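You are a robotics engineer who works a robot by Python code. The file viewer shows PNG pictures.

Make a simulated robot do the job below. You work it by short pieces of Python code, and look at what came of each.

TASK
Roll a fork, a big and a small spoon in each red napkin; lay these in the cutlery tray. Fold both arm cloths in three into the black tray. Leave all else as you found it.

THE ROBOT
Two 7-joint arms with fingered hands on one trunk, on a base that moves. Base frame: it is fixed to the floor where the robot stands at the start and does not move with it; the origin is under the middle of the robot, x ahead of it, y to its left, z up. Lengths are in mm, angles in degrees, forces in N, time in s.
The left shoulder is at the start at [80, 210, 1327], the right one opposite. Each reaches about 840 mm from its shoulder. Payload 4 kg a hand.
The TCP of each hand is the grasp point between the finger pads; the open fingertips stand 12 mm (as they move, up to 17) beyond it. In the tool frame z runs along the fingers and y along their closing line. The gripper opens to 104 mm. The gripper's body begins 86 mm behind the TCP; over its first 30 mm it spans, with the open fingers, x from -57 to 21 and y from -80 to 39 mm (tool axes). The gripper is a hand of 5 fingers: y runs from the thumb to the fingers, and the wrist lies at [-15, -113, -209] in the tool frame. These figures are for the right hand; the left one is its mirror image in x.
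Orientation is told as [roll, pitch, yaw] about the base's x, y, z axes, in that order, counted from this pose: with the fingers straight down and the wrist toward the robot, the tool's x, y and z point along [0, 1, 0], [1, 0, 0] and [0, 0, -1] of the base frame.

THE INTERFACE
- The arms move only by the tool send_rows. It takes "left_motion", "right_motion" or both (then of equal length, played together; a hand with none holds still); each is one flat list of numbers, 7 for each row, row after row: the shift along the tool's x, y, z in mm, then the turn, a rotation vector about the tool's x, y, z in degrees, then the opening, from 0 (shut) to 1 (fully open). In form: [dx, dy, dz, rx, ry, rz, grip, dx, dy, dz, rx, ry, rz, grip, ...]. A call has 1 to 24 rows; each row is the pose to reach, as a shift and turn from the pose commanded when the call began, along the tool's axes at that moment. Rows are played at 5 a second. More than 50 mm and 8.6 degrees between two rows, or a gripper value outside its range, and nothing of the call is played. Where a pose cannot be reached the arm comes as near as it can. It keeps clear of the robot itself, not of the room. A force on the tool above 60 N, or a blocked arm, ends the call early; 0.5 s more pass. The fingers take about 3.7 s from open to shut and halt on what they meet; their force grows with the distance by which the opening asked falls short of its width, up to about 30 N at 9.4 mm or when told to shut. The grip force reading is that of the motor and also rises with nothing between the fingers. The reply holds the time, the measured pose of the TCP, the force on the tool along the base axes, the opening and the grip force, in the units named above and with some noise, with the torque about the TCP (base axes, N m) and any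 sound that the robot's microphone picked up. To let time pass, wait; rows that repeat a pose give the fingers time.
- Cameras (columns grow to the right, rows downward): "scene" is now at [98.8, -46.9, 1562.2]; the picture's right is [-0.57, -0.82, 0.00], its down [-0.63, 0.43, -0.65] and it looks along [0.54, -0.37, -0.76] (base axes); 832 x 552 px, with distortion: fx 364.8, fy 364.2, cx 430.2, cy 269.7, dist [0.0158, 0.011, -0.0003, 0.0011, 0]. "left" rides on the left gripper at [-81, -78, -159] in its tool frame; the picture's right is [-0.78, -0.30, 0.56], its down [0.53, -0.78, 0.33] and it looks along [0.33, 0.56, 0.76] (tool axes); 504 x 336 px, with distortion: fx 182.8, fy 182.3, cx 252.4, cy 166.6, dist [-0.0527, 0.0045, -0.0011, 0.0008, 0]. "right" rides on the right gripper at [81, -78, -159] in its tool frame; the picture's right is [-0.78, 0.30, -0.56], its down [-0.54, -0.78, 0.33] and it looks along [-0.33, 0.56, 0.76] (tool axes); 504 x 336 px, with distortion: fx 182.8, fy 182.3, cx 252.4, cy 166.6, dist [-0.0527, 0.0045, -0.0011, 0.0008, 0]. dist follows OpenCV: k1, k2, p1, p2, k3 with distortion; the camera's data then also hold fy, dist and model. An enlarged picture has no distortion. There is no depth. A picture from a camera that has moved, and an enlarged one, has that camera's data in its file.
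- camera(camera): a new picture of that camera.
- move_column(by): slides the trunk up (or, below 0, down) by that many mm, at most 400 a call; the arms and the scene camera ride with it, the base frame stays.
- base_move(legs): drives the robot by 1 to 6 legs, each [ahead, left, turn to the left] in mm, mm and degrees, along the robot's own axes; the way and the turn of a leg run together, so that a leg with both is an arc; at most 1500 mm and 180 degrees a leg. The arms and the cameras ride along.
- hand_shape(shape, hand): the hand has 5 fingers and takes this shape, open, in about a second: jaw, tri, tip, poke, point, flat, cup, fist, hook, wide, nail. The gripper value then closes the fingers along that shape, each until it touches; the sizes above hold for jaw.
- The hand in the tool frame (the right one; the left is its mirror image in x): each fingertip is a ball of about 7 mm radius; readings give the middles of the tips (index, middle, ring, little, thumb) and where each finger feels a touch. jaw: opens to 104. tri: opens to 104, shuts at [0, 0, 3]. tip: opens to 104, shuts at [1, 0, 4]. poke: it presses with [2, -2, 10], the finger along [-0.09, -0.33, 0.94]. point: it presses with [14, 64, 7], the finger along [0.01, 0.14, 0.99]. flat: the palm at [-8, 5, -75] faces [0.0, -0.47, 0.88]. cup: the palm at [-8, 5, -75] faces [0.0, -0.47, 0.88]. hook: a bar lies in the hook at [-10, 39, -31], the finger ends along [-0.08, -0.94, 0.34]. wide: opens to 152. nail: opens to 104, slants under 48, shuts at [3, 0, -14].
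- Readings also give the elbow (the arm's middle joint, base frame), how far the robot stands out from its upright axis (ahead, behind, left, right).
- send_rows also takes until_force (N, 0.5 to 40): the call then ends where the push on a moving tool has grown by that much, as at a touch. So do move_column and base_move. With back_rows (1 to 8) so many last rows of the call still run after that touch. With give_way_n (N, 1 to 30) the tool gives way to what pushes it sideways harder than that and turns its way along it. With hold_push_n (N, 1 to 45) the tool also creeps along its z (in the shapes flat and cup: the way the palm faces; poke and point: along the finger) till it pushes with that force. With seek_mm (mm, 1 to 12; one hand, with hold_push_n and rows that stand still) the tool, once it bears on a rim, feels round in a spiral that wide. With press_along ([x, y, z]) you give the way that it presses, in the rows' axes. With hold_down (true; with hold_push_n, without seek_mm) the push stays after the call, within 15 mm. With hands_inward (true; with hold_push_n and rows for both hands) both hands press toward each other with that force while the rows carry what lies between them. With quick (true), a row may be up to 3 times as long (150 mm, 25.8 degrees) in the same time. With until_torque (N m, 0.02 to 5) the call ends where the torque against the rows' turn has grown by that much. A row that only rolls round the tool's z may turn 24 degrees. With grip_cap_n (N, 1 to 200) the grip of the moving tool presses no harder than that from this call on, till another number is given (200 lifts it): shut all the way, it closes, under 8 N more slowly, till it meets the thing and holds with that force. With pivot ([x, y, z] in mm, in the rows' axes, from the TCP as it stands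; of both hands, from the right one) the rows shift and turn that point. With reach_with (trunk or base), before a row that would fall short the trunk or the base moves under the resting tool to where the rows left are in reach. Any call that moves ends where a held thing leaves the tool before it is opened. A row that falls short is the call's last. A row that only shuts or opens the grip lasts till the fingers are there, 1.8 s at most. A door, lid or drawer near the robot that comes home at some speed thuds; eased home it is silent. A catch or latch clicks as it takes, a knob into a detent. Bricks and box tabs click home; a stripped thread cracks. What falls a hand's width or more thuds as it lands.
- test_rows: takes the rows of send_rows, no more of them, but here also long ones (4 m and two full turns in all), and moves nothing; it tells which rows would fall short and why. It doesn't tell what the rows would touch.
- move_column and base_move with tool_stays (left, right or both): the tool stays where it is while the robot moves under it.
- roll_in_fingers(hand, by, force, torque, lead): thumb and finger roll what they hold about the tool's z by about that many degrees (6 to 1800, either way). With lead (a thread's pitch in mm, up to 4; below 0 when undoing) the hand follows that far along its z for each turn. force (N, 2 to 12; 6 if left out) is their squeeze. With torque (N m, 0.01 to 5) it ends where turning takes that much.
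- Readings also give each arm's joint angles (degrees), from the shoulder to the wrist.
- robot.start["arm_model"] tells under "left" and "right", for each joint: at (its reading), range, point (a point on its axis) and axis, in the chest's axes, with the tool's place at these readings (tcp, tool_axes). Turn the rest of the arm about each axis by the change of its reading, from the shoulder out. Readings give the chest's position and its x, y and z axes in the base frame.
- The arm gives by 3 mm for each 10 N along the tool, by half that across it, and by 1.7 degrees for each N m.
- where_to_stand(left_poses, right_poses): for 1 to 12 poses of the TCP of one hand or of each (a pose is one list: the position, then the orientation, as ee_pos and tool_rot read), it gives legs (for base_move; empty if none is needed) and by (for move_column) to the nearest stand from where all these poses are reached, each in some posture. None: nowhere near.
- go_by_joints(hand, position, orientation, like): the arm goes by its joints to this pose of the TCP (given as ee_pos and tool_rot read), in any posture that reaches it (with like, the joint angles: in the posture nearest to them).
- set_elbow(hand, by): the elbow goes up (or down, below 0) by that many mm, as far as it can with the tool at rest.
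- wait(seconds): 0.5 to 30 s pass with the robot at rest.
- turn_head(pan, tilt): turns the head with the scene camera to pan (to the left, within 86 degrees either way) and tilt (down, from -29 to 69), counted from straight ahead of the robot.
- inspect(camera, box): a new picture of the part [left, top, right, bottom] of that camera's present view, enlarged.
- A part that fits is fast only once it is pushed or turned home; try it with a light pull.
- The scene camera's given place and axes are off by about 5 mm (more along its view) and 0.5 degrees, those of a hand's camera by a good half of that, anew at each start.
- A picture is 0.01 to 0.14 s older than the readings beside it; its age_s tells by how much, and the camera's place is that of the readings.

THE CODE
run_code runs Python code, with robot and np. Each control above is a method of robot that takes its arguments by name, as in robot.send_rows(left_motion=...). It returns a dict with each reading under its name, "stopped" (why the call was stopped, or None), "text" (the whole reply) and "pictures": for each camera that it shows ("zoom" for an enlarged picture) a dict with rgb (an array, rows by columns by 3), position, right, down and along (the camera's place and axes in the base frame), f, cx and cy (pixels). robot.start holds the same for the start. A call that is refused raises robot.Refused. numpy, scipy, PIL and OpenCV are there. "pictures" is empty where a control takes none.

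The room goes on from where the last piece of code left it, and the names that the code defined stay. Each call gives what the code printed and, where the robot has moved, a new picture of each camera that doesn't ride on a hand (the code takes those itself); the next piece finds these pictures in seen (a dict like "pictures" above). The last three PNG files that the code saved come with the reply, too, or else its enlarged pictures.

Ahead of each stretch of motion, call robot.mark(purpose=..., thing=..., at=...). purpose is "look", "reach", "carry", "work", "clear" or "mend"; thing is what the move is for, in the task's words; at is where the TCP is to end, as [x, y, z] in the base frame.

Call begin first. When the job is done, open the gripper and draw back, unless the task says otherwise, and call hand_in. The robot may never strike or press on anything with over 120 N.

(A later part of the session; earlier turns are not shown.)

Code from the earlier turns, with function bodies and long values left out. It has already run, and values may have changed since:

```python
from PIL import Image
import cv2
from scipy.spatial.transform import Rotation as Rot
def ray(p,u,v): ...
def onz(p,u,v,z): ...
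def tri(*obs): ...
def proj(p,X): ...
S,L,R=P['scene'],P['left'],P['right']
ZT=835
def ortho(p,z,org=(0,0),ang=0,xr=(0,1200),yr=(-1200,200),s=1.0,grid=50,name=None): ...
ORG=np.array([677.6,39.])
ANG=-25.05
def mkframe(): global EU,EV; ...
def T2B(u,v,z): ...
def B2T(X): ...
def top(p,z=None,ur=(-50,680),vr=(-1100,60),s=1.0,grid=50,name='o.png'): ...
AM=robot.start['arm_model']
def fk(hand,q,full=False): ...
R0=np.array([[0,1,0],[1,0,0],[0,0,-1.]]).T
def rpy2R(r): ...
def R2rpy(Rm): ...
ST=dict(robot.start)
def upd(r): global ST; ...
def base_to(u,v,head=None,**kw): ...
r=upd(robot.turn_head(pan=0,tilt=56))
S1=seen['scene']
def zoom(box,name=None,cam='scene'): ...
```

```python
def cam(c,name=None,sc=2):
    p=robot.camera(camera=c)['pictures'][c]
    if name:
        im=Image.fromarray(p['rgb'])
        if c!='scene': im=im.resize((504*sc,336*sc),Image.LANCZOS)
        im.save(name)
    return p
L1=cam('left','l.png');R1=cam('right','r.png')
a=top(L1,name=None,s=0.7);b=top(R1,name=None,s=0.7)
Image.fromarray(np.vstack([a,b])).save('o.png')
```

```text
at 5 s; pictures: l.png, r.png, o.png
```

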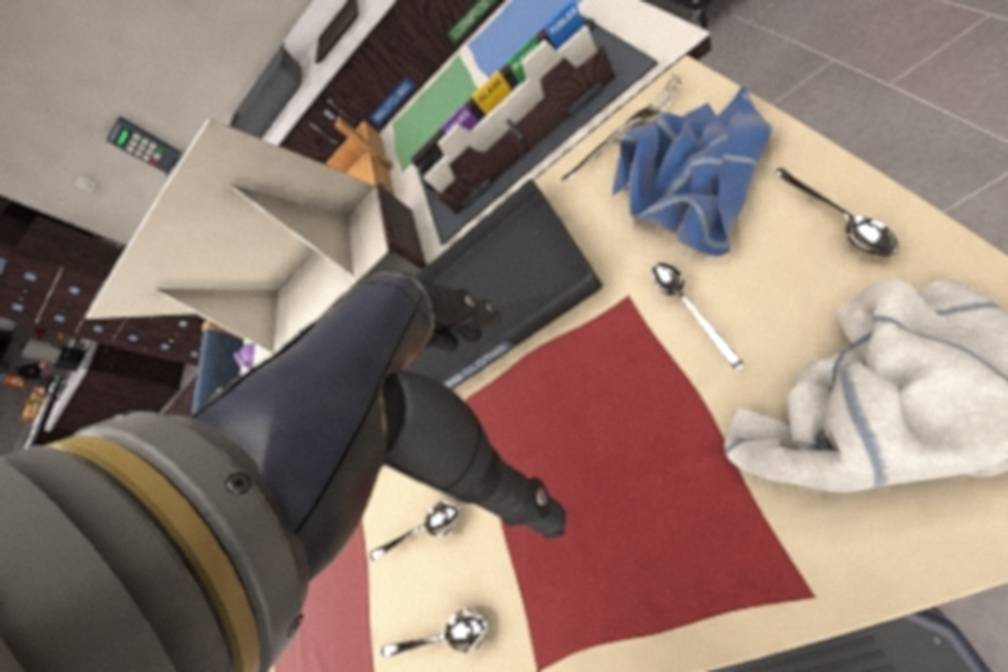

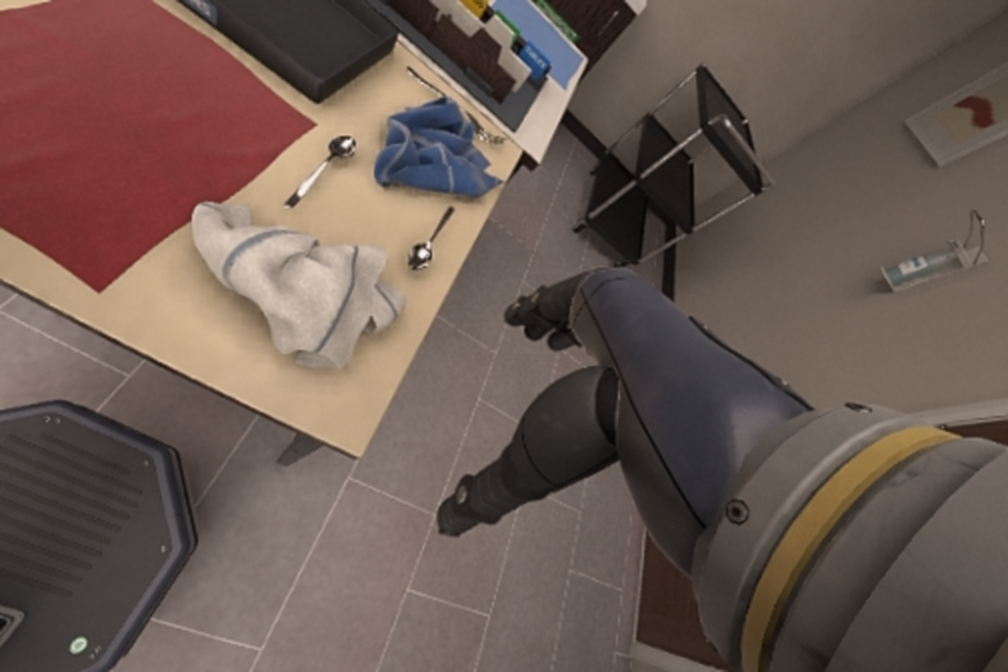

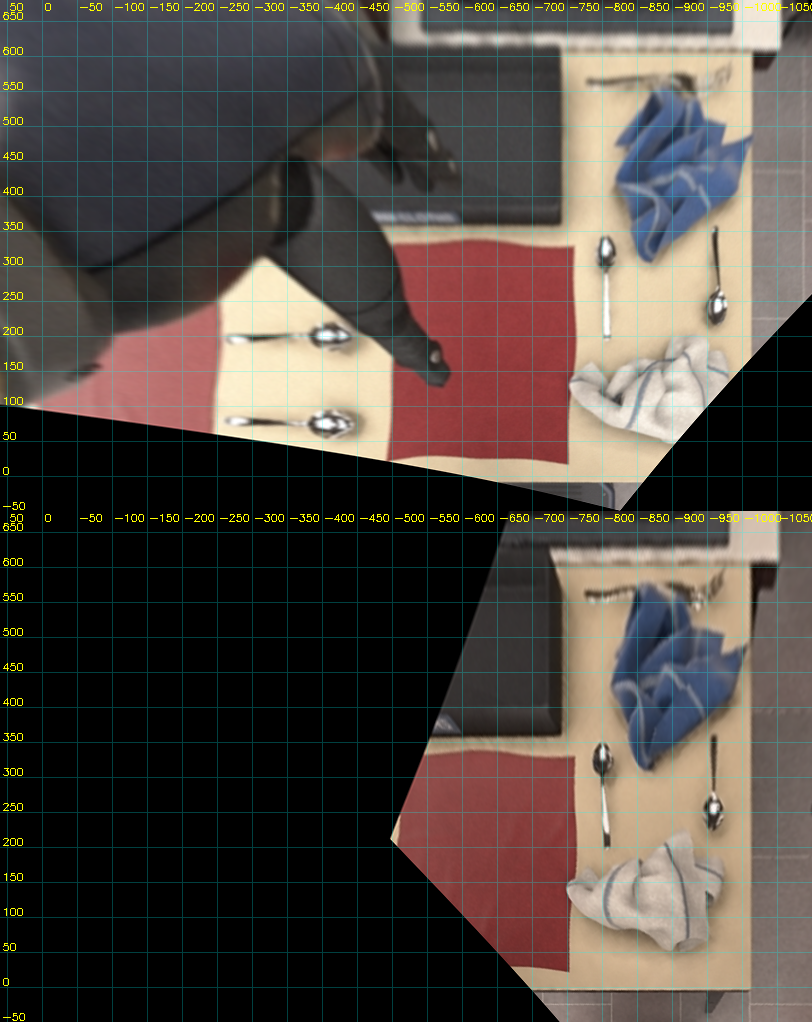

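```python
from scipy.optimize import least_squares
def redness(im):
    f=im.astype(np.float32)+1; return (f[...,0]-f[...,1])/(f[...,0]+f[...,1])
def corner(p,u,v,su,sv,w=35,s=2):
    # napkin corner near table coords (u,v); su,sv outward signs
    im=ortho(p,ZT,ORG,ANG,(u-w,u+w),(v-w,v+w),s,0)
    g=im[...,1].astype(float);rd=redness(im)
    lo=np.percentile(g[rd>0.22],50);hi=np.percentile(g[(rd<0.12)&(g>lo+50)],50)
    m=((g<(lo+hi)/2)&(rd>0.1)).astype(np.uint8)
    n,lab,st,_=cv2.connectedComponentsWithStats(m);m=(lab==1+np.argmax(st[1:,4]))
    U=u+w-np.arange(im.shape[0])/s;V=v+w-np.arange(im.shape[1])/s
    ii,jj=np.nonzero(m);k=np.argmax(su*U[ii]+sv*V[jj]);cu,cv_=U[ii[k]],V[jj[k]]
    A=[(V[j],su*np.max(su*U[m[:,j]])) for j in range(len(V)) if 4<sv*(cv_-V[j])<22 and m[:,j].any()]
    B=[(U[i],sv*np.max(sv*V[m[i]])) for i in range(len(U)) if 4<su*(cu-U[i])<22 and m[i].any()]
    a=np.polyfit(*np.array(A).T,1);b=np.polyfit(*np.array(B).T,1)
    for _ in range(10): cu=np.polyval(a,cv_);cv_=np.polyval(b,cu)
    return np.array([cu,cv_]),proj(p,T2B(cu,cv_,ZT))
CN={'1nl':(30,-5,-1,1),'1nr':(27,-260,-1,-1),'1fl':(338,-8,1,1),'1fr':(335,-265,1,-1),'2nl':(28,-503,-1,1),'2nr':(24,-762,-1,-1),'2fl':(338,-515,1,1),'2fr':(333,-770,1,-1)}
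views={'S':(S,0,0,['1nr','1fl','1fr','2nl','2fl','2fr']),'L':(L,1,0,['1nl','1nr','1fl','1fr']),'R':(R,2,0,['1nl','1nr','1fl','1fr','2nl','2nr']),
'S1':(S1,0,1,['1nl','1nr','1fl','1fr','2nr','2fl','2fr']),'L1':(L1,1,1,['2nl','2nr','2fr']),'R1':(R1,2,1,['2nr','2fr'])}
OB=[]
for n,(p,ci,si,cs) in views.items():
    for c in cs:
        t,uv=corner(p,*CN[c]);OB.append((n,c,uv));print(n,c,t,uv)
```

```text
S 1nr [  29.9 -268. ] [372.6 308.6]
S 1fl [346.9 -15.4] [277.9 230.9]
S 1fr [ 344.9 -276.6] [368.9 221.6]
S 2nl [  33.3 -514.8] [472.1 294.1]
S 2fl [ 346.8 -523.5] [450.4 212.3]
S 2fr [ 343.  -783.3] [532.9 204.1]
L 1nl [29.9 -4.3] [263.6 152.8]
L 1nr [  22.4 -262. ] [371.4 131.7]
L 1fl [332.8 -13.9] [269.2  71.9]
L 1fr [ 331.6 -270. ] [351.9  33.3]
R 1nl [15.4  2.5] [126.8  16.9]
R 1nr [  24.1 -260.5] [187.2  98.1]
R 1fl [328.5 -15.2] [217.4  24. ]
R 1fr [ 331.  -268.3] [257.5  80.4]
R 2nl [  28.2 -504.6] [242.4 173.4]
R 2nr [  25.4 -765.5] [296.  249.2]
S1 1nl [28.2  1. ] [ 86.1 383.6]
S1 1nr [  24.2 -258.3] [223.6 382.8]
S1 1fl [339.6  -4.8] [157.5 253.6]
S1 1fr [ 336.8 -265.4] [266.3 253.8]
S1 2nr [  22.9 -764.8] [482.7 380.4]
S1 2fl [ 339.  -511.7] [367.7 252.3]
S1 2fr [ 335.9 -772.4] [474.3 252.5]
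L1 2nl [  20.3 -491.6] [268.6 336.3]
L1 2nr [  17.1 -751.5] [407.3 298.3]
L1 2fr [ 328.4 -759.5] [313.8 147.4]
R1 2nr [  22.  -752.5] [ 49.1 146.3]
R1 2fr [ 330.3 -760.8] [158.4  61.8]
at 5 s; pictures: none, as the robot has not moved
```

```python
def adj(p,e):
    q=dict(p);M=np.array([p['right'],p['down'],p['along']],float).T
    q['position']=np.array(p['position'])+M@e[:3]
    M2=M@Rot.from_rotvec(np.radians(e[3:])).as_matrix()
    q['right'],q['down'],q['along']=M2.T
    return q
names=list(CN)
OB2=[o for o in OB if (o[0],o[1]) not in [('R','1nl')]]
def res(x):
    E=x[:18].reshape(3,6);dr=x[18:21];z=x[21];pts=x[22:].reshape(-1,2);out=[]
    for n,c,uv in OB2:
        p,ci,si,_=views[n];X=T2B(*pts[names.index(c)],z)
        if si==0:
            X=Rot.from_euler('z',dr[2],degrees=True).apply(X)+[dr[0],dr[1],0]
        out+=list((proj(adj(p,E[ci]),X)-uv)/0.35)
    out+=list(E[0]/[4,4,7,.4,.4,.4])+list(E[1]/[2.2,2.2,4,.22,.22,.22])+list(E[2]/[2.2,2.2,4,.22,.22,.22])+list(dr/[10,10,1])
    return np.array(out)
x0=np.r_[np.zeros(21),835,np.array([CN[n][:2] for n in names],float).ravel()]
so=least_squares(res,x0);np.set_printoptions(precision=2)
print(so.x[:18].reshape(3,6),so.x[18:22],so.x[22:].reshape(-1,2),so.fun.std())
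print(np.sqrt(np.diag(np.linalg.inv(so.jac.T@so.jac)))[:26])
CE=dict(zip(['scene','left','right'],so.x[:18].reshape(3,6)))
```

```text
[[-5.56 -1.    9.46 -0.31 -0.02 -0.13]
 [ 1.66 -1.17 -2.85  0.07 -0.01 -0.29]
 [ 1.05  1.33 -3.06  0.31  0.07  0.16]] [  0.04   1.1   -0.08 847.5 ] [[  23.06  -13.62]
 [  18.85 -264.84]
 [ 322.6   -20.14]
 [ 321.54 -271.68]
 [  21.92 -504.03]
 [  19.35 -756.55]
 [ 324.28 -510.72]
 [ 322.26 -763.19]] 0.6052948609364065
[2.27 2.33 2.64 0.14 0.14 0.14 1.67 1.73 2.6  0.14 0.18 0.13 1.71 1.49
 2.43 0.12 0.17 0.13 1.63 3.35 0.1  3.98 2.54 5.41 2.12 3.67]
at 5 s; pictures: none, as the robot has not moved
```

```python
so=least_squares(lambda x:np.r_[res(x),(x[21]-851)/1.0],so.x)
CE=dict(zip(['scene','left','right'],so.x[:18].reshape(3,6)));print(CE,so.x[18:22]);print(so.x[22:].reshape(-1,2))
ZT=850
def fixp(p,c,ref=None):
    # apply mount error; for a zoom, ref is the full picture from the same place
    if ref is None: return adj(p,CE[c])
    M=np.array([ref['right'],ref['down'],ref['along']],float).T;e=CE[c]
    Q=M@Rot.from_rotvec(np.radians(e[3:])).as_matrix()@np.linalg.inv(M)
    q=dict(p);q['position']=np.array(p['position'])+M@e[:3]
    for k in('right','down','along'): q[k]=Q@np.array(p[k])
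    return q
def cam(c,name=None,sc=2):
    p=robot.camera(camera=c)['pictures'][c]
    if name:
        im=Image.fromarray(p['rgb'])
        if c!='scene': im=im.resize((504*sc,336*sc),Image.LANCZOS)
        im.save(name)
    return fixp(p,c)
def zoom(box,name=None,c='scene'):
    ref=robot.camera(camera=c)['pictures'][c]
    p=robot.inspect(camera=c,box=[int(b) for b in box])['pictures']['zoom']
    if name: Image.fromarray(p['rgb']).save(name)
    return fixp(p,c,ref)
def zoomT(ur,vr,name=None,c='scene',zs=(0,30)):
    ref=robot.camera(camera=c)['pictures'][c];rf=fixp(ref,c)
    uv=np.array([proj(rf,T2B(u,v,ZT+z)) for u in ur for v in vr for z in zs])
    H,W=ref['rgb'].shape[:2]
    box=[max(0,uv[:,0].min()),max(0,uv[:,1].min()),min(W,uv[:,0].max()),min(H,uv[:,1].max())]
    p=robot.inspect(camera=c,box=[int(b) for b in box])['pictures']['zoom']
    if name: Image.fromarray(p['rgb']).save(name)
    return fixp(p,c,ref)
def topz(ur,vr,name='o.png',c='scene',s=None,z=None,grid=20,raw=None):
    p=zoomT(ur,vr,raw,c)
    if s is None: s=min(1000/(vr[1]-vr[0]),800/(ur[1]-ur[0]))
    im=top(p,z,ur,vr,s,grid,name);return p
S1c=cam('scene')
def pT(p,u,v,h=0): return B2T(onz(p,u,v,ZT+h))
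print('table corners',[pT(S1c,*q) for q in [(79,401),(618.5,394),(559,175)]])
print('leg',B2T(onz(S1c,511,445,0)),B2T(onz(S1c,518,445,0)))
pa=topz((180,610),(-1020,-740),'o1.png',s=2.2)
pb=topz((40,370),(-520,-240),'o2.png',s=2.6)
```

```text
{'scene': array([-5.16, -0.98,  9.48, -0.31, -0.01, -0.13]), 'left': array([ 1.37, -0.66, -4.74,  0.07, -0.  , -0.27]), 'right': array([ 1.1 ,  1.06, -4.83,  0.3 ,  0.07,  0.18])} [ -0.51   3.27  -0.08 850.79]
[[  22.15  -17.18]
 [  17.91 -267.2 ]
 [ 320.22  -23.75]
 [ 319.11 -274.06]
 [  20.92 -505.29]
 [  18.3  -756.6 ]
 [ 321.82 -511.98]
 [ 319.76 -763.3 ]]
table corners [array([ -9.1 , -20.44, 850.  ]), array([   -7.36, -1005.35,   850.  ]), array([  581.93, -1014.86,   850.  ])]
leg [  24.18 -966.76    0.  ] [  24.12 -993.56    0.  ]
at 5 s; pictures: o1.png, o2.png
```

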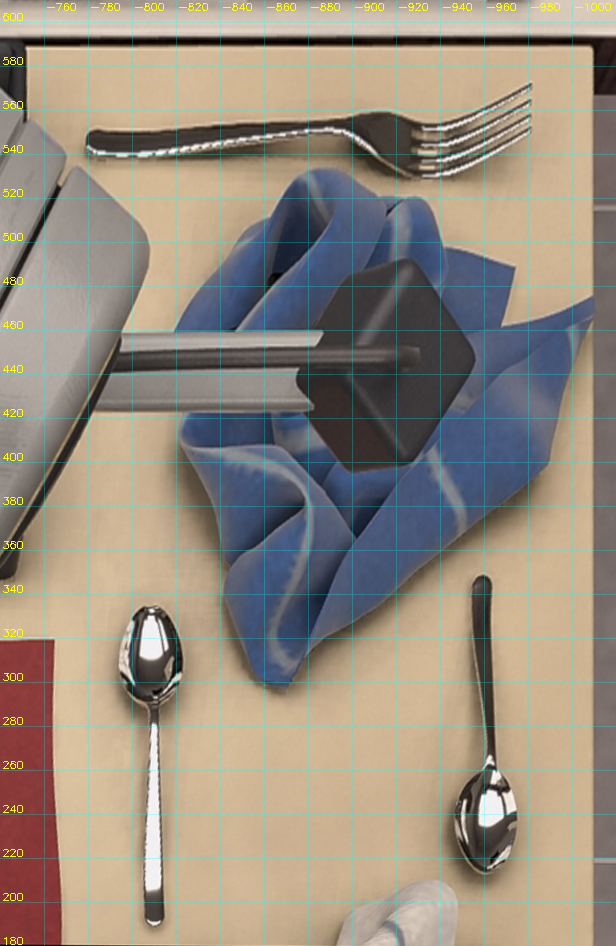

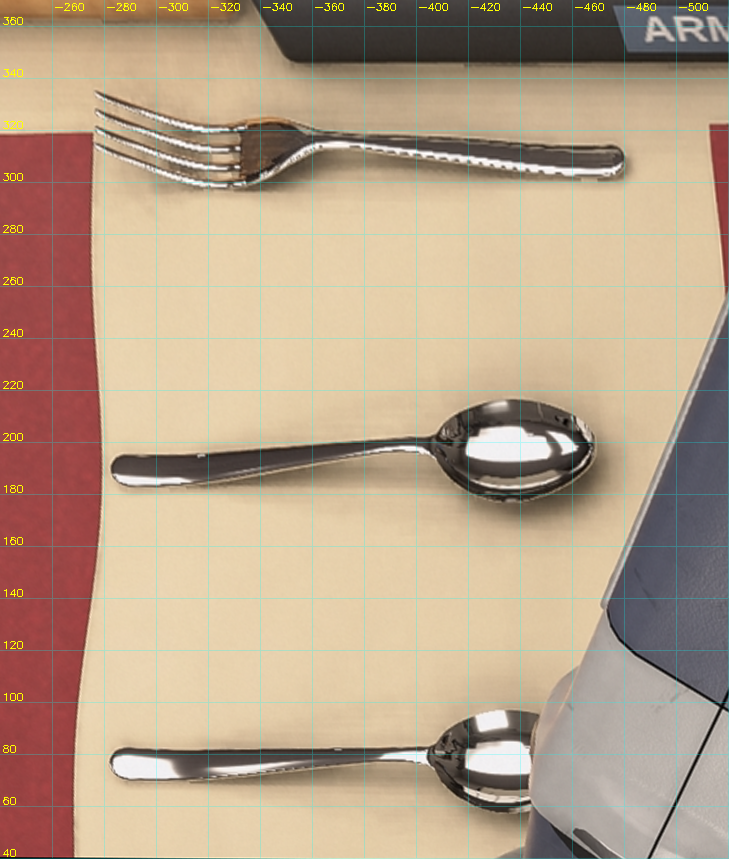

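```python
np.set_printoptions(precision=1,suppress=True)
def TR(yaw=0,pitch=0,roll=0,pre=0):
    # tool rotation in table terms; pitch>0: fingers point back at the robot; pre: extra tilt about the table's v axis
    return Rot.from_euler('z',ANG,degrees=True).as_matrix()@Rot.from_euler('y',pre,degrees=True).as_matrix()@Rot.from_euler('xyz',[roll,pitch,yaw],degrees=True).as_matrix()@R0
def W(u,v,h,yaw=0,pitch=0,roll=0,g=None,sp=45,pre=0):
    return dict(p=T2B(u,v,ZT+h),R=TR(yaw,pitch,roll,pre),g=g,sp=sp)
GR={'left':1.0,'right':1.0}
def cur(h): return np.array(ST[h+'_ee_pos'],float),rpy2R(ST[h+'_tool_rot'])
def curT(h):
    p,Rm=cur(h);t=B2T(p);t[2]-=ZT
    e=R2rpy(Rot.from_euler('z',-ANG,degrees=True).as_matrix()@Rm)
    return np.r_[t,e[2],e[1],e[0]]
def tipsT(h):
    p,Rm=cur(h);return np.array([B2T(p+Rm@np.array(t))-[0,0,ZT] for t in ST[h+'_fingertips']])
def plan(wp,smooth=1.6,wmax=7.8):
    hands=list(wp);n=len(wp[hands[0]]);K={}
    for h in hands:
        p,Rm=cur(h);K[h]=[dict(p=p,R=Rm,g=GR[h])]
        for w in wp[h]:
            w=dict(K[h][-1],sp=45) if w is None else dict(w)
            if w['g'] is None: w['g']=K[h][-1]['g']
            K[h].append(w)
    D=[]
    for i in range(n):
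        d=0.05
        for h in hands:
            a,b=K[h][i],K[h][i+1]
            d=max(d,np.linalg.norm(b['p']-a['p'])/b['sp'],np.degrees(Rot.from_matrix(a['R'].T@b['R']).magnitude())/wmax,b.get('rows',0))
        D.append(d)
    T=np.r_[0,np.cumsum(D)];N=int(np.ceil(T[-1]+smooth-1e-6));out={}
    for h in hands:
        Ps=np.array([k['p'] for k in K[h]]);G=np.array([k['g'] for k in K[h]])
        Q=np.array([Rot.from_matrix(k['R']).as_quat() for k in K[h]])
        for i in range(1,len(Q)):
            if Q[i]@Q[i-1]<0: Q[i]*=-1
        from scipy.spatial.transform import Slerp
        sl=Slerp(T,Rot.from_quat(Q));rows=[]
        for j in range(1,N+1):
            t=j*(T[-1]+smooth)/N;ts=np.clip(t-np.linspace(0,smooth,15),0,T[-1])
            rows.append((np.array([np.interp(ts,T,Ps[:,k]).mean() for k in range(3)]),sl(ts).mean().as_matrix(),float(np.interp(ts,T,G).mean())))
        out[h]=rows
    return out
def torows(rows,p0,R0_):
    o=[]
    for p,Rm,g in rows: o+=list(R0_.T@(p-p0))+list(np.degrees(Rot.from_matrix(R0_.T@Rm).as_rotvec()))+[min(1,max(0,g))]
    return [round(float(x),3) for x in o]
def show(hs=('left','right')):
    for h in hs: print(' ',h,curT(h),'gap',ST[h+'_finger_gap'],'gf',ST[h+'_finger_force'],'F',ST[h+'_wrist_force'],'q',np.round(ST[h+'_joint angles']).astype(int).tolist(),'elb',(B2T(ST[h+'_elbow'])-[0,0,ZT]).round())
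def extra(r):
    keys=tuple(k for k in robot.start if k not in('text','stopped','pictures'))
    ls=[l for l in r['text'].split('\n') if not l.startswith(keys)]
    if ls: print('  >>',' | '.join(ls))
def test(left=None,right=None,**kw):
    wp={h:w for h,w in(('left',left),('right',right)) if w}
    pl=plan(wp,**kw);N=len(next(iter(pl.values())));idx=np.unique(np.linspace(0,N-1,min(N,24)).round().astype(int))
    r=robot.test_rows(**{h+'_motion':torows([pl[h][i] for i in idx],*cur(h)) for h in pl});print(N,'rows:',r['text'])
def go(left=None,right=None,smooth=1.6,wmax=7.8,quiet=False,**kw):
    wp={h:w for h,w in(('left',left),('right',right)) if w}
    pl=plan(wp,smooth,wmax);N=len(next(iter(pl.values())));ref={h:cur(h) for h in pl}
    nc=int(np.ceil(N/24));cuts=np.linspace(0,N,nc+1).round().astype(int)
    for a,b in zip(cuts[:-1],cuts[1:]):
        r=upd(robot.send_rows(**{h+'_motion':torows(pl[h][a:b],*ref[h]) for h in pl},**kw))
        for h in pl: ref[h]=pl[h][b-1][:2];GR[h]=pl[h][b-1][2]
        extra(r)
        if r['stopped']: print('STOPPED',r['stopped']);break
    if not quiet: print('t',ST['clock'],N,'rows');show(pl)
    return r
def rel(rows,**kw):
    # rows: {hand:[(du,dv,dh,g),...]} shifts in table axes from the commanded pose
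    a={}
    for h,rs in rows.items():
        Rm=cur(h)[1];o=[]
        for du,dv,dh,g in rs:
            o+=list(Rm.T@np.r_[du*EU+dv*EV,dh])+[0,0,0,g]
        a[h+'_motion']=[round(float(x),3) for x in o];GR[h]=rs[-1][3]
    r=upd(robot.send_rows(**a,**kw));extra(r)
    if r['stopped']: print('STOPPED',r['stopped'])
    print('t',ST['clock']);show(rows);return r
def mark(purpose,thing,u,v,h): robot.mark(purpose=purpose,thing=thing,at=[round(float(x),1) for x in T2B(u,v,ZT+h)])
show()
test(left=[W(190,-385,90,g=.4),W(190,-378,40,g=.33)],right=[W(150,-930,170,g=.6),W(260,-880,150,g=.4)])
test(left=[W(190,-378,12),W(190,-378,60),W(208,-636,60),W(208,-636,12)])
test(right=[W(541,-870,12)])
test(right=[W(275,-808,12,yaw=90)])
test(right=[W(268,-958,12,yaw=-90)])
test(right=[W(268,-958,12,yaw=90)])
```

```text
left [ 178.2 -684.5  217.4   -0.5    0.1    0.1] gap 103.8 gf 0.1 F [-0.6, 0.8, -1.4] q [-30, 33, -10, 99, -18, -101, 31] elb [ -89. -520.  215.]
  right [   15.3 -1019.4   218.9    -0.3     0.2     0. ] gap 103.8 gf 0.1 F [-0.7, -0.6, -0.1] q [98, 16, -50, 132, 41, -108, -22] elb [-249. -939.  186.]
12 rows: every row is in reach
left fingertips at the last pose, as now bent (base frame): [[739.0, -413.0, 888.0], [747.0, -398.0, 887.0], [755.0, -383.0, 891.0], [759.0, -368.0, 910.0], [636.0, -358.0, 889.0]]
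right fingertips at the last pose, as now bent (base frame): [[595.0, -886.0, 998.0], [589.0, -902.0, 997.0], [582.0, -918.0, 1001.0], [573.0, -930.0, 1020.0], [487.0, -842.0, 999.0]]
18 rows: every row is in reach
left fingertips at the last pose, as now bent (base frame): [[646.0, -654.0, 860.0], [655.0, -639.0, 859.0], [663.0, -624.0, 863.0], [666.0, -609.0, 882.0], [543.0, -599.0, 861.0]]
15 rows: right hand would fall short: row 12, 13, 14, 15 (row 12: joint 4 at its end (1 is at the shoulder); short by 7.0 mm and 0.0 degrees; no clear posture reaches the last pose from here; it does with the base 100.0 mm ahead and 0.0 to the left and the trunk moved by -300.0; with reach_with the robot looks for a place from which the rows are in reach)
right fingertips at the last pose, as now bent (base frame): [[854.0, -996.0, 861.0], [848.0, -1012.0, 860.0], [841.0, -1028.0, 864.0], [832.0, -1040.0, 883.0], [746.0, -952.0, 861.0]]
14 rows: every row is in reach
right fingertips at the last pose, as now bent (base frame): [[604.0, -753.0, 860.0], [619.0, -760.0, 859.0], [635.0, -767.0, 863.0], [647.0, -775.0, 882.0], [559.0, -862.0, 861.0]]
14 rows: every row is in reach
right fingertips at the last pose, as now bent (base frame): [[495.0, -996.0, 860.0], [480.0, -990.0, 859.0], [464.0, -983.0, 863.0], [451.0, -975.0, 882.0], [539.0, -888.0, 861.0]]
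14 rows: every row is in reach
right fingertips at the last pose, as now bent (base frame): [[534.0, -886.0, 860.0], [549.0, -893.0, 859.0], [565.0, -900.0, 863.0], [578.0, -908.0, 882.0], [489.0, -995.0, 861.0]]
at 5 s; pictures: scene
```

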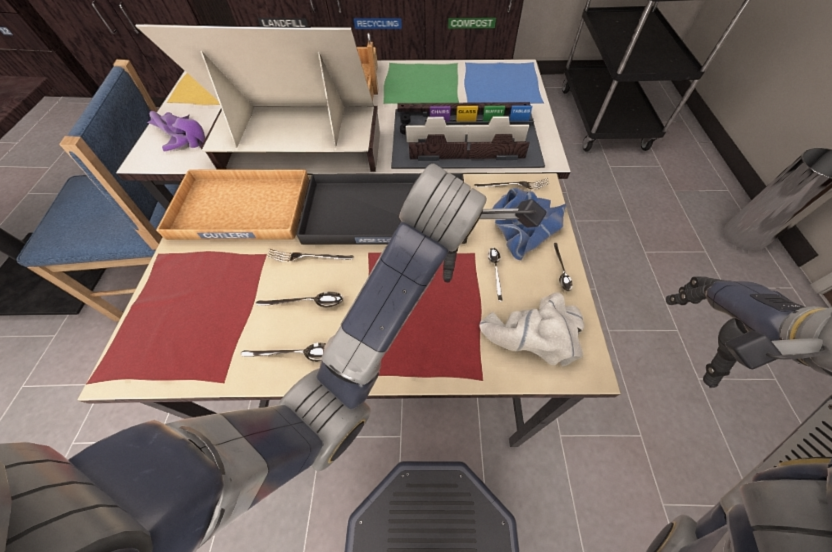

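```python
mark('reach','big spoon',190,-384,13)
go(left=[W(188,-395,95,g=.42,sp=36),W(190,-384,42,g=.3,sp=22)])
print(ST['left_fingertips']);print(tipsT('left'))
pl_=topz((130,250),(-480,-270),'o1.png',c='left',z=ZT+12,raw='r1.png',grid=10)
ps=topz((130,250),(-480,-270),'o2.png',z=ZT+12,grid=10)
```

```text
>> left joints allow a turn about the tool's z of: [180.0, -190.0]
t 8.4 13 rows
  left [ 189.8 -383.5   42.8   -0.    -0.1    0. ] gap 30.7 gf 0.1 F [-1.1, -0.6, 0.2] q [6, 6, 11, 94, 10, -65, -18] elb [-205. -451.  177.]
[[-5.8, 21.8, 4.4], [10.5, 22.3, 3.8], [27.5, 23.1, -0.5], [42.5, 24.7, -11.1], [0.0, -24.3, 3.5]]
[[ 211.6 -389.3   38.4]
 [ 212.1 -373.    39. ]
 [ 213.  -356.    43.3]
 [ 214.5 -341.    53.9]
 [ 165.5 -383.5   39.3]]
at 8 s; pictures: scene, r1.png, o1.png, o2.png
```

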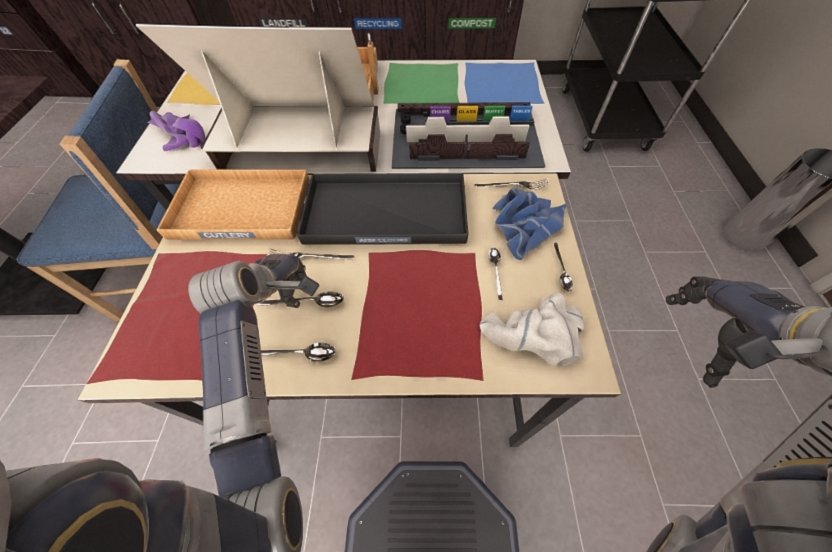

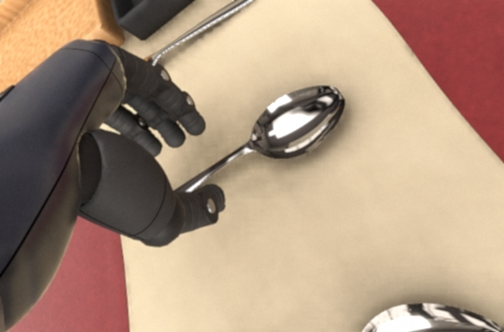

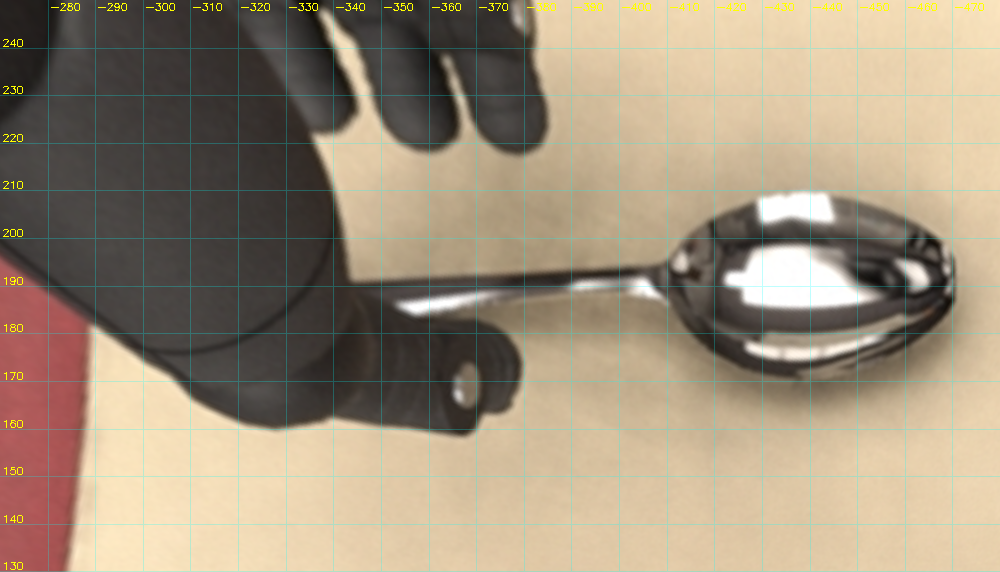

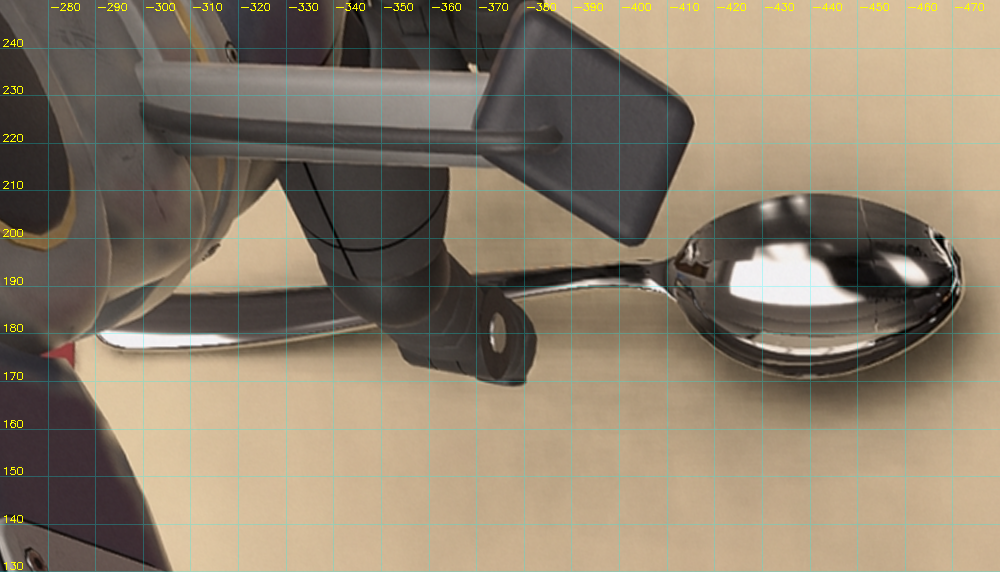

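```python
r=rel({'left':[(1,-1.5,-d,.3) for d in (5,10,15,20,24,27,30,32,34,36,38)]},until_force=5)
print(tipsT('left'));print(r['text'])
```

```text
>> left_touch: [-, -, -, -, [-3.8, -26.3, 12.1]] | left joints allow a turn about the tool's z of: [170.0, -180.0] | stopped in row 10 (left hand): the force on the tool changed by as much as was asked; the commanded pose now lies on the row's line, as far along as the tool got
STOPPED stopped in row 10 (left hand): the force on the tool changed by as much as was asked; the commanded pose now lies on the row's line, as far along as the tool got
t 11.0
  left [ 190.6 -385.4   12.1   -0.     0.     0. ] gap 30.4 gf 0.1 F [-0.8, 0.3, 1.7] q [6, 5, 11, 90, 10, -59, -19] elb [-210. -451.  176.]
[[ 212.4 -391.2    7.7]
 [ 212.9 -374.9    8.3]
 [ 213.7 -357.9   12.6]
 [ 215.3 -342.9   23.2]
 [ 166.3 -385.3    8.6]]
clock: 11.0
left_ee_pos: [687.1, -390.8, 862.1]
left_tool_rot: [0.0, 0.0, -25.1]
left_wrist_force: [-0.8, 0.3, 1.7]
left_torque: [-0.1, 0.05, -0.11]
left_finger_gap: 30.4
left_finger_force: 0.1
left_shape: jaw
left_fingertips: [[-5.8, 21.8, 4.4], [10.5, 22.3, 3.8], [27.5, 23.1, -0.5], [42.5, 24.7, -11.1], [0.0, -24.3, 3.5]]
left_touch: [-, -, -, -, [-3.8, -26.3, 12.1]]
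left_joint angles: [5.6, 5.3, 10.8, 89.7, 10.2, -59.3, -18.6]
left_elbow: [296.0, -281.0, 1026.0]
right_ee_pos: [260.0, -890.4, 1069.1]
right_tool_rot: [0.0, 0.2, -25.4]
right_wrist_force: [-0.7, -0.2, 0.0]
right_torque: [-0.06, 0.0, -0.01]
right_finger_gap: 103.8
right_finger_force: 0.0
right_shape: jaw
right_fingertips: [[6.4, 58.1, 3.1], [-11.3, 58.5, 3.8], [-27.9, 58.5, 0.0], [-42.4, 57.8, -18.4], [0.7, -58.6, 1.8]]
right_joint angles: [98.3, 16.5, -49.8, 131.4, 40.7, -107.5, -22.0]
right_elbow: [55.0, -706.0, 1036.0]
left joints allow a turn about the tool's z of: [170.0, -180.0]
trunk travel left (down, up): [-702.0, 138.0]
robot x, y, heading: [123.7, -429.4, -25.6]
stands out: [550.0, 270.0, 340.0, 420.0]
chest position: [128.3, -431.0, 1326.9]
chest axes: [[0.9022, -0.4313, -0.0013], [0.4313, 0.9022, 0.0004], [0.001, -0.0009, 1.0]]
head pan, tilt: [0.0, 56.1]
stopped in row 10 (left hand): the force on the tool changed by as much as was asked; the commanded pose now lies on the row's line, as far along as the tool got
at 11 s; pictures: scene
```

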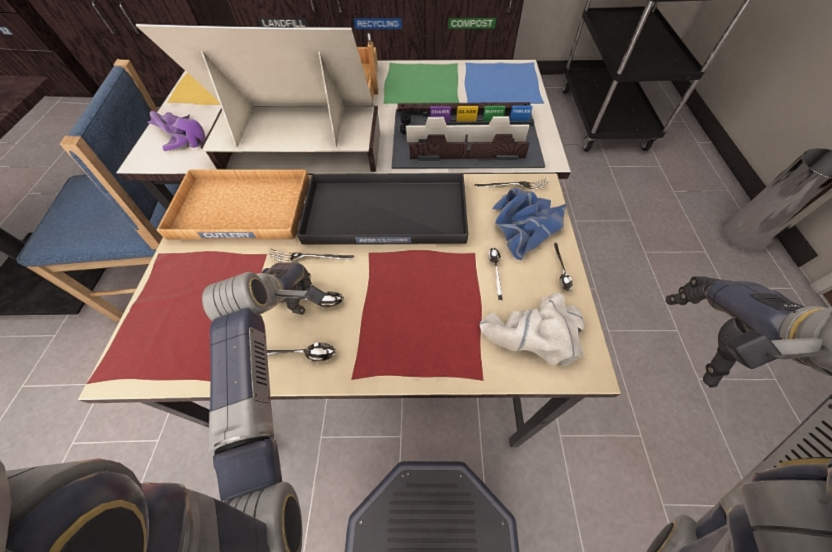

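```python
r=rel({'left':[(-0.5,0,3,.24),(-0.5,0,4,.17),(-0.5,0,4,.1),(-0.5,0,4,0.0)]},grip_cap_n=12)
print(ST['left_fingertips'])
p=zoom([170,70,380,210],'r1.png',c='left')
```

```text
>> left_mean force: [-0.93, -0.16, -1.08] | right_mean force: [-0.68, -0.22, 0.01] | left joints allow a turn about the tool's z of: [170.0, -180.0]
t 13.7
  left [ 189.9 -384.8   15.5   -0.    -0.1    0. ] gap 6.5 gf 12.1 F [-1.0, -0.2, -1.1] q [6, 5, 11, 90, 10, -60, -19] elb [-210. -451.  176.]
[[-4.4, 5.4, 2.2], [10.9, 6.0, 2.0], [27.1, 4.2, -0.6], [41.5, 7.0, -12.3], [-1.1, -1.6, 0.5]]
at 14 s; pictures: scene, r1.png
```

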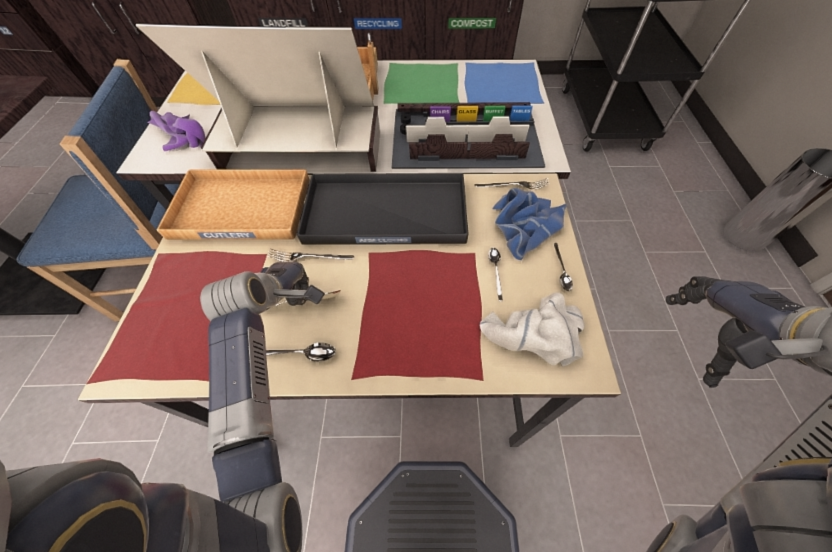

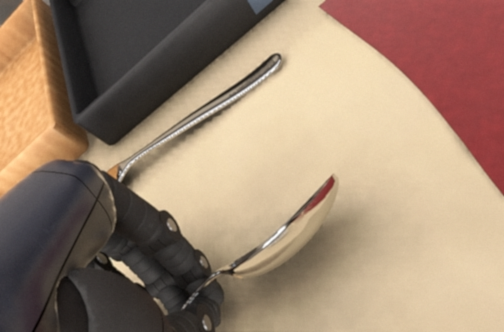

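```python
print(ST['text'])
p=cam('left','l.png')
z=zoomT((150,230),(-480,-280),'z.png')
```

```text
clock: 13.7
left_ee_pos: [686.7, -390.0, 865.5]
left_tool_rot: [0.0, -0.1, -25.1]
left_wrist_force: [-1.0, -0.2, -1.1]
left_mean force: [-0.93, -0.16, -1.08]
left_torque: [0.06, -0.12, -0.16]
left_finger_gap: 6.5
left_finger_force: 12.1
left_shape: jaw
left_fingertips: [[-4.4, 5.4, 2.2], [10.9, 6.0, 2.0], [27.1, 4.2, -0.6], [41.5, 7.0, -12.3], [-1.1, -1.6, 0.5]]
left_joint angles: [5.6, 5.2, 10.8, 90.4, 10.2, -59.9, -18.6]
left_elbow: [296.0, -281.0, 1026.0]
right_ee_pos: [260.1, -890.3, 1069.2]
right_tool_rot: [0.0, 0.2, -25.4]
right_wrist_force: [-0.7, -0.2, 0.0]
right_mean force: [-0.68, -0.22, 0.01]
right_torque: [-0.06, 0.01, -0.02]
right_finger_gap: 103.8
right_finger_force: 0.1
right_shape: jaw
right_fingertips: [[6.4, 58.1, 3.1], [-11.3, 58.5, 3.8], [-27.9, 58.5, 0.0], [-42.4, 57.8, -18.4], [0.7, -58.6, 1.8]]
right_joint angles: [98.3, 16.5, -49.8, 131.4, 40.7, -107.5, -22.0]
right_elbow: [55.0, -706.0, 1036.0]
left joints allow a turn about the tool's z of: [170.0, -180.0]
trunk travel left (down, up): [-702.0, 138.0]
robot x, y, heading: [123.7, -429.4, -25.6]
stands out: [540.0, 270.0, 340.0, 420.0]
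chest position: [128.5, -431.0, 1326.9]
chest axes: [[0.9022, -0.4313, -0.0015], [0.4313, 0.9022, 0.0003], [0.0012, -0.0009, 1.0]]
head pan, tilt: [0.0, 56.1]
at 14 s; pictures: l.png, z.png
```

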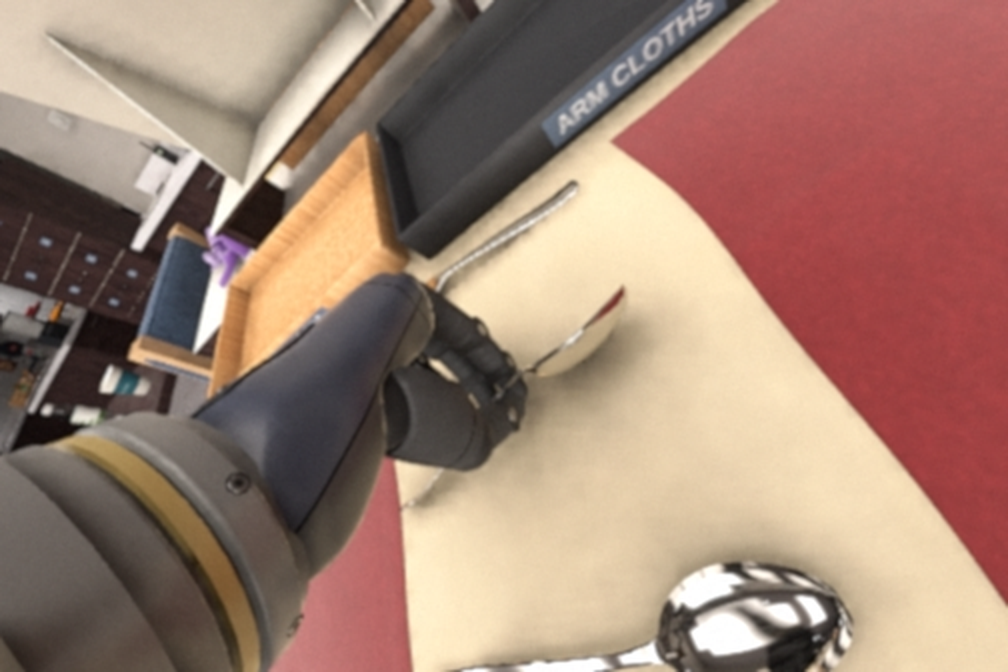

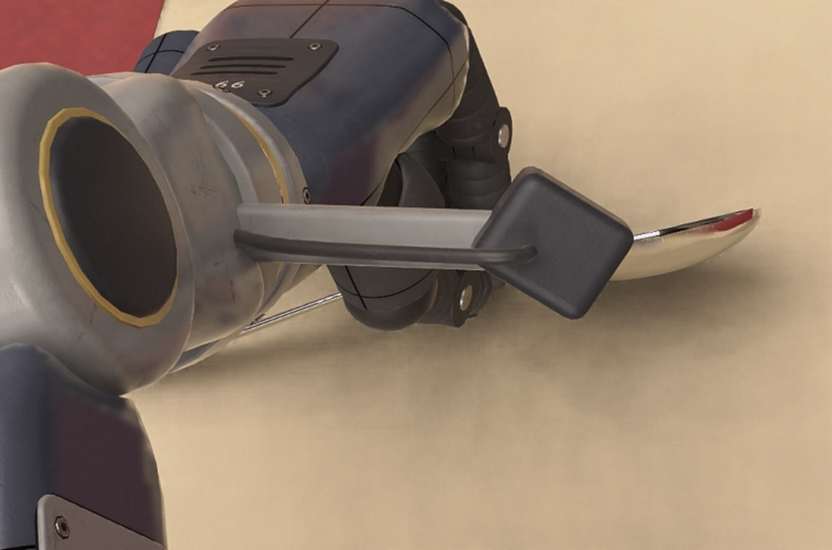

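```python
def tT(*obs):
    x,e=tri(*obs);return B2T(x)-[0,0,ZT],e
print(tT((p,623/2,287/2),(z,760,210)),tT((p,402/2,508/2),(z,165,375)), tT((p,440/2,470/2),(z,320,303)))
print([pT(p,402/2,508/2,h) for h in (3,10,20)])
mark('carry','big spoon onto the red napkin',208,-640,24)
go(left=[W(190,-388,45,sp=14),W(195,-430,65,sp=30),W(205,-600,62,sp=35),W(208,-638,45,yaw=3,sp=20)])
p=cam('left','l.png')
z=zoomT((150,280),(-770,-500),'z.png')
```

```text
(array([ 206.5, -466.4,   21. ]), [0.0, 0.0]) (array([ 152.5, -322.7,   38.3]), [3.9, 3.9]) (array([ 153.5, -372.7,   66.4]), [0.3, 0.3])
[array([ 168.5, -281.9,  853. ]), array([ 166.1, -289.4,  860. ]), array([ 162.6, -300. ,  870. ])]
  >> left joints allow a turn about the tool's z of: [150.0, -120.0]
t 16.9 13 rows
  left [ 208.7 -638.7   45.3    3.1    0.2    0.1] gap 0.0 gf 12.1 F [-0.6, 0.2, -0.9] q [-23, 17, -9, 83, -19, -70, 37] elb [-154. -474.  185.]
at 17 s; pictures: scene, l.png, z.png
```

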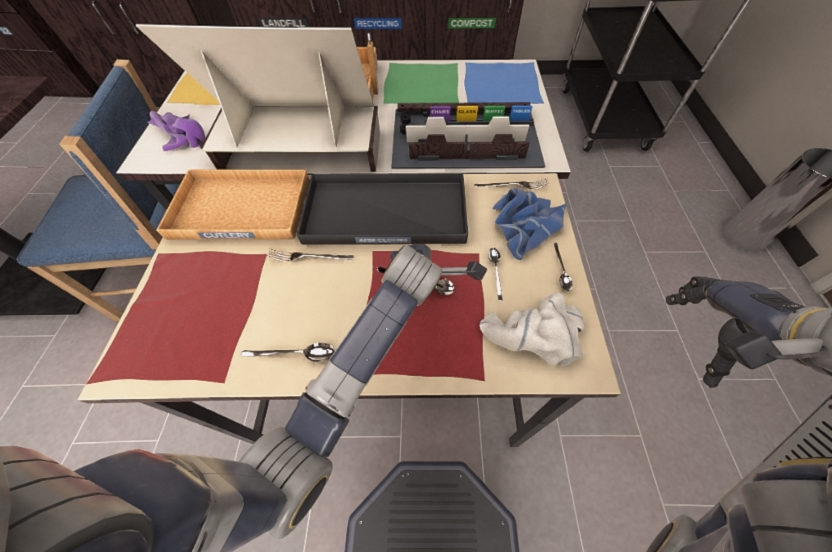

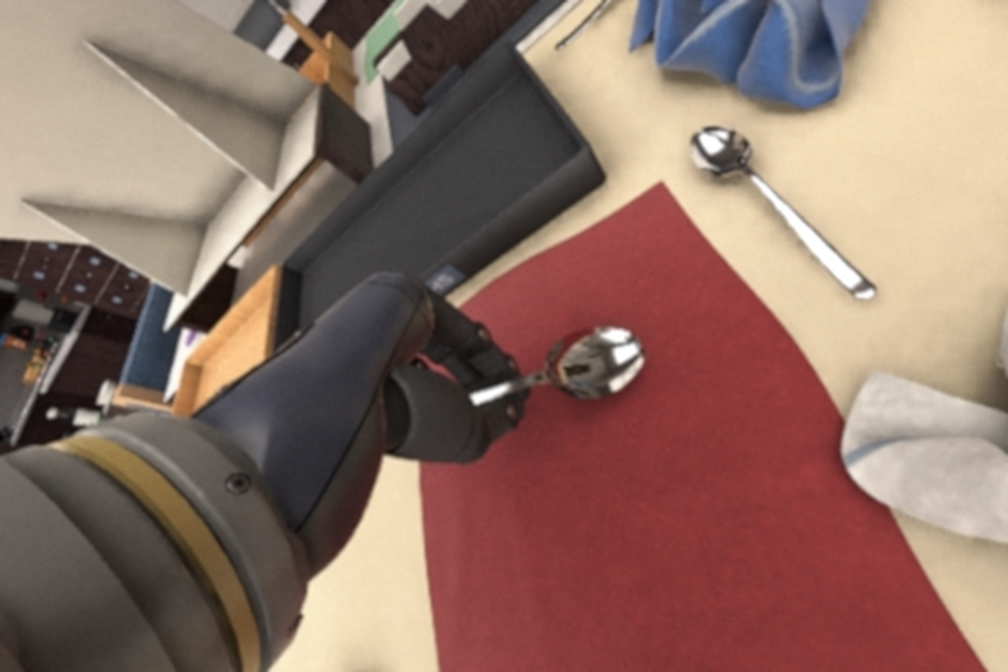

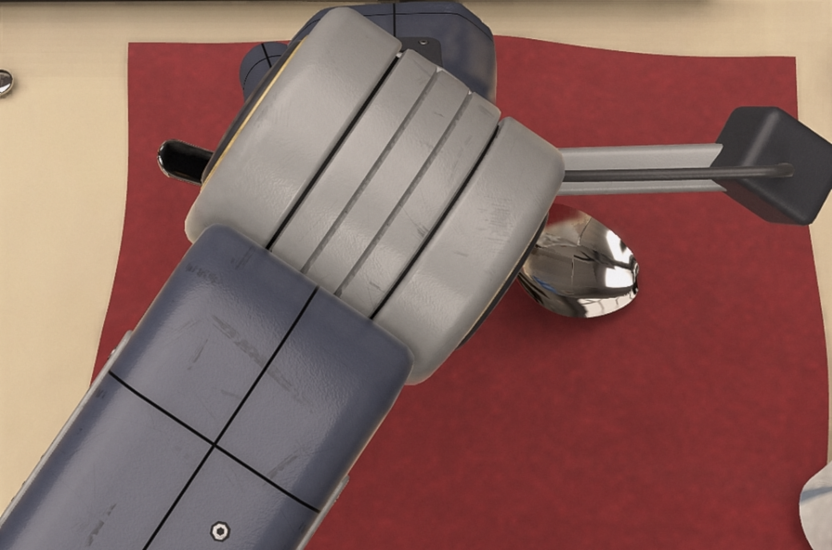

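```python
print(tT((p,645/2,352/2),(z,640,280)))
print([pT(z,160,160,h)-[0,0,ZT] for h in (60,80,100,120)])
print([pT(p,470/2,400/2,h)-[0,0,ZT] for h in (40,50,60,70)])
print([pT(p,545/2,378/2,h)-[0,0,ZT] for h in (20,30,40,50)])
print(ST['text'])
q=topz((0,360),(-800,-470),'o1.png')
```

```text
(array([ 207.8, -710.3,   20.8]), [1.0, 1.0])
[array([ 233.1, -548.1,   60. ]), array([ 219.8, -551.5,   80. ]), array([ 206.6, -554.9,  100. ]), array([ 193.3, -558.2,  120. ])]
[array([ 222.3, -611.3,   40. ]), array([ 217. , -618.1,   50. ]), array([ 211.6, -625. ,   60. ]), array([ 206.3, -631.9,   70. ])]
[array([ 221.3, -653.5,   20. ]), array([ 216.6, -657.4,   30. ]), array([ 211.9, -661.3,   40. ]), array([ 207.2, -665.2,   50. ])]
clock: 16.9
left_ee_pos: [596.2, -628.0, 895.3]
left_tool_rot: [0.1, 0.2, -22.0]
left_wrist_force: [-0.6, 0.2, -0.9]
left_torque: [-0.03, 0.29, -0.02]
left_finger_gap: 0.0
left_finger_force: 12.1
left_shape: jaw
left_fingertips: [[-6.0, 4.9, 3.4], [11.6, 4.1, 2.9], [26.8, 0.4, 1.6], [43.2, 2.3, -11.8], [0.3, -1.7, 1.0]]
left_joint angles: [-22.9, 17.2, -8.6, 82.9, -19.1, -69.8, 37.2]
left_elbow: [338.0, -325.0, 1035.0]
right_ee_pos: [259.9, -890.8, 1069.0]
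right_tool_rot: [0.0, 0.2, -25.4]
right_wrist_force: [-0.7, -0.3, 0.0]
right_torque: [-0.06, 0.01, -0.01]
right_finger_gap: 103.8
right_finger_force: 0.0
right_shape: jaw
right_fingertips: [[6.4, 58.1, 3.1], [-11.3, 58.5, 3.8], [-27.9, 58.5, 0.0], [-42.4, 57.8, -18.4], [0.7, -58.6, 1.8]]
right_joint angles: [98.4, 16.5, -49.8, 131.5, 40.7, -107.6, -22.0]
right_elbow: [55.0, -706.0, 1036.0]
left joints allow a turn about the tool's z of: [150.0, -120.0]
trunk travel left (down, up): [-702.0, 138.0]
robot x, y, heading: [123.7, -429.4, -25.6]
stands out: [560.0, 270.0, 290.0, 420.0]
chest position: [128.4, -431.7, 1326.9]
chest axes: [[0.9022, -0.4313, -0.0017], [0.4313, 0.9022, 0.0008], [0.0012, -0.0014, 1.0]]
head pan, tilt: [0.0, 56.1]
at 17 s; pictures: o1.png
```

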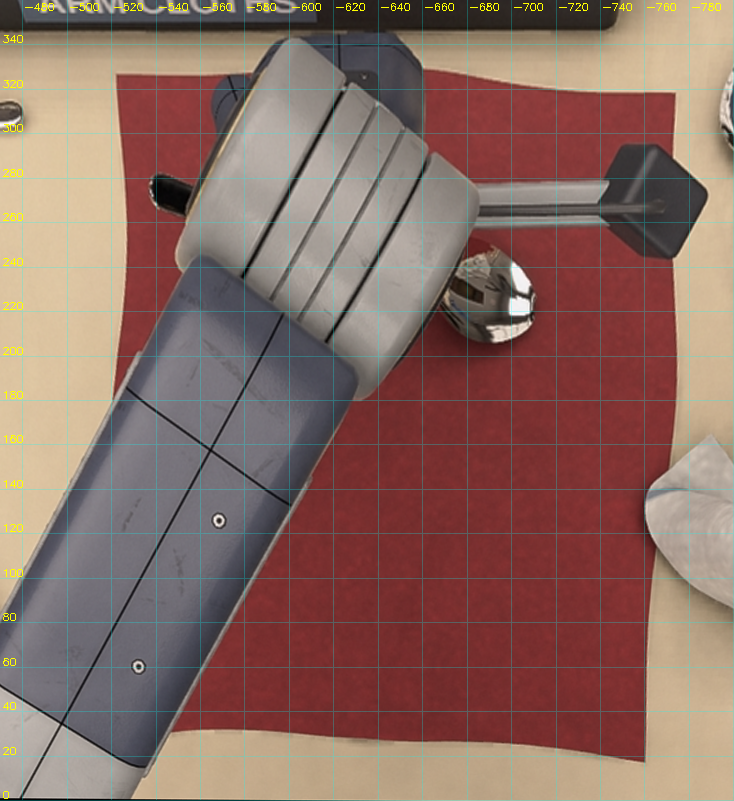

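```python
mark('carry','big spoon onto the red napkin',208,-657,16)
go(left=[W(208,-655,42,yaw=2,sp=12),W(208,-657,16,yaw=1,sp=8)],smooth=1.2)
mark('clear','big spoon',150,-450,110)
rel({'left':[(0,0,0,.16),(0,0,0,.3)]})
go(left=[W(208,-657,50,yaw=1,sp=14),W(190,-600,100,yaw=-5,sp=40),W(140,-440,110,yaw=-15,g=.4)])
q=topz((0,360),(-800,-470),'o1.png')
```

```text
>> left joints allow a turn about the tool's z of: [140.0, -100.0]
t 18.9 6 rows
  left [ 207.5 -656.7   16.1    0.9   -0.    -0.2] gap 0.0 gf 5.6 F [-1.1, 0.3, 0.2] q [-24, 17, -10, 77, -20, -64, 39] elb [-154. -475.  184.]
  >> left_mean force: [-1.1, 0.31, 0.35] | right_mean force: [-0.69, -0.28, -0.02] | left joints allow a turn about the tool's z of: [140.0, -100.0]
t 20.5
  left [ 207.4 -656.6   16.3    0.9   -0.    -0.2] gap 30.7 gf 0.0 F [-1.1, 0.3, 0.5] q [-24, 17, -10, 77, -20, -64, 39] elb [-154. -475.  184.]
  >> left joints allow a turn about the tool's z of: [200.0, -100.0]
t 23.0 10 rows
  left [ 138.9 -439.6  110.2  -14.8   -0.1    0.1] gap 40.6 gf 0.1 F [-1.5, -1.9, -0.4] q [4, 2, 9, 113, 16, -81, -25] elb [-228. -452.  176.]
at 23 s; pictures: scene, o1.png
```

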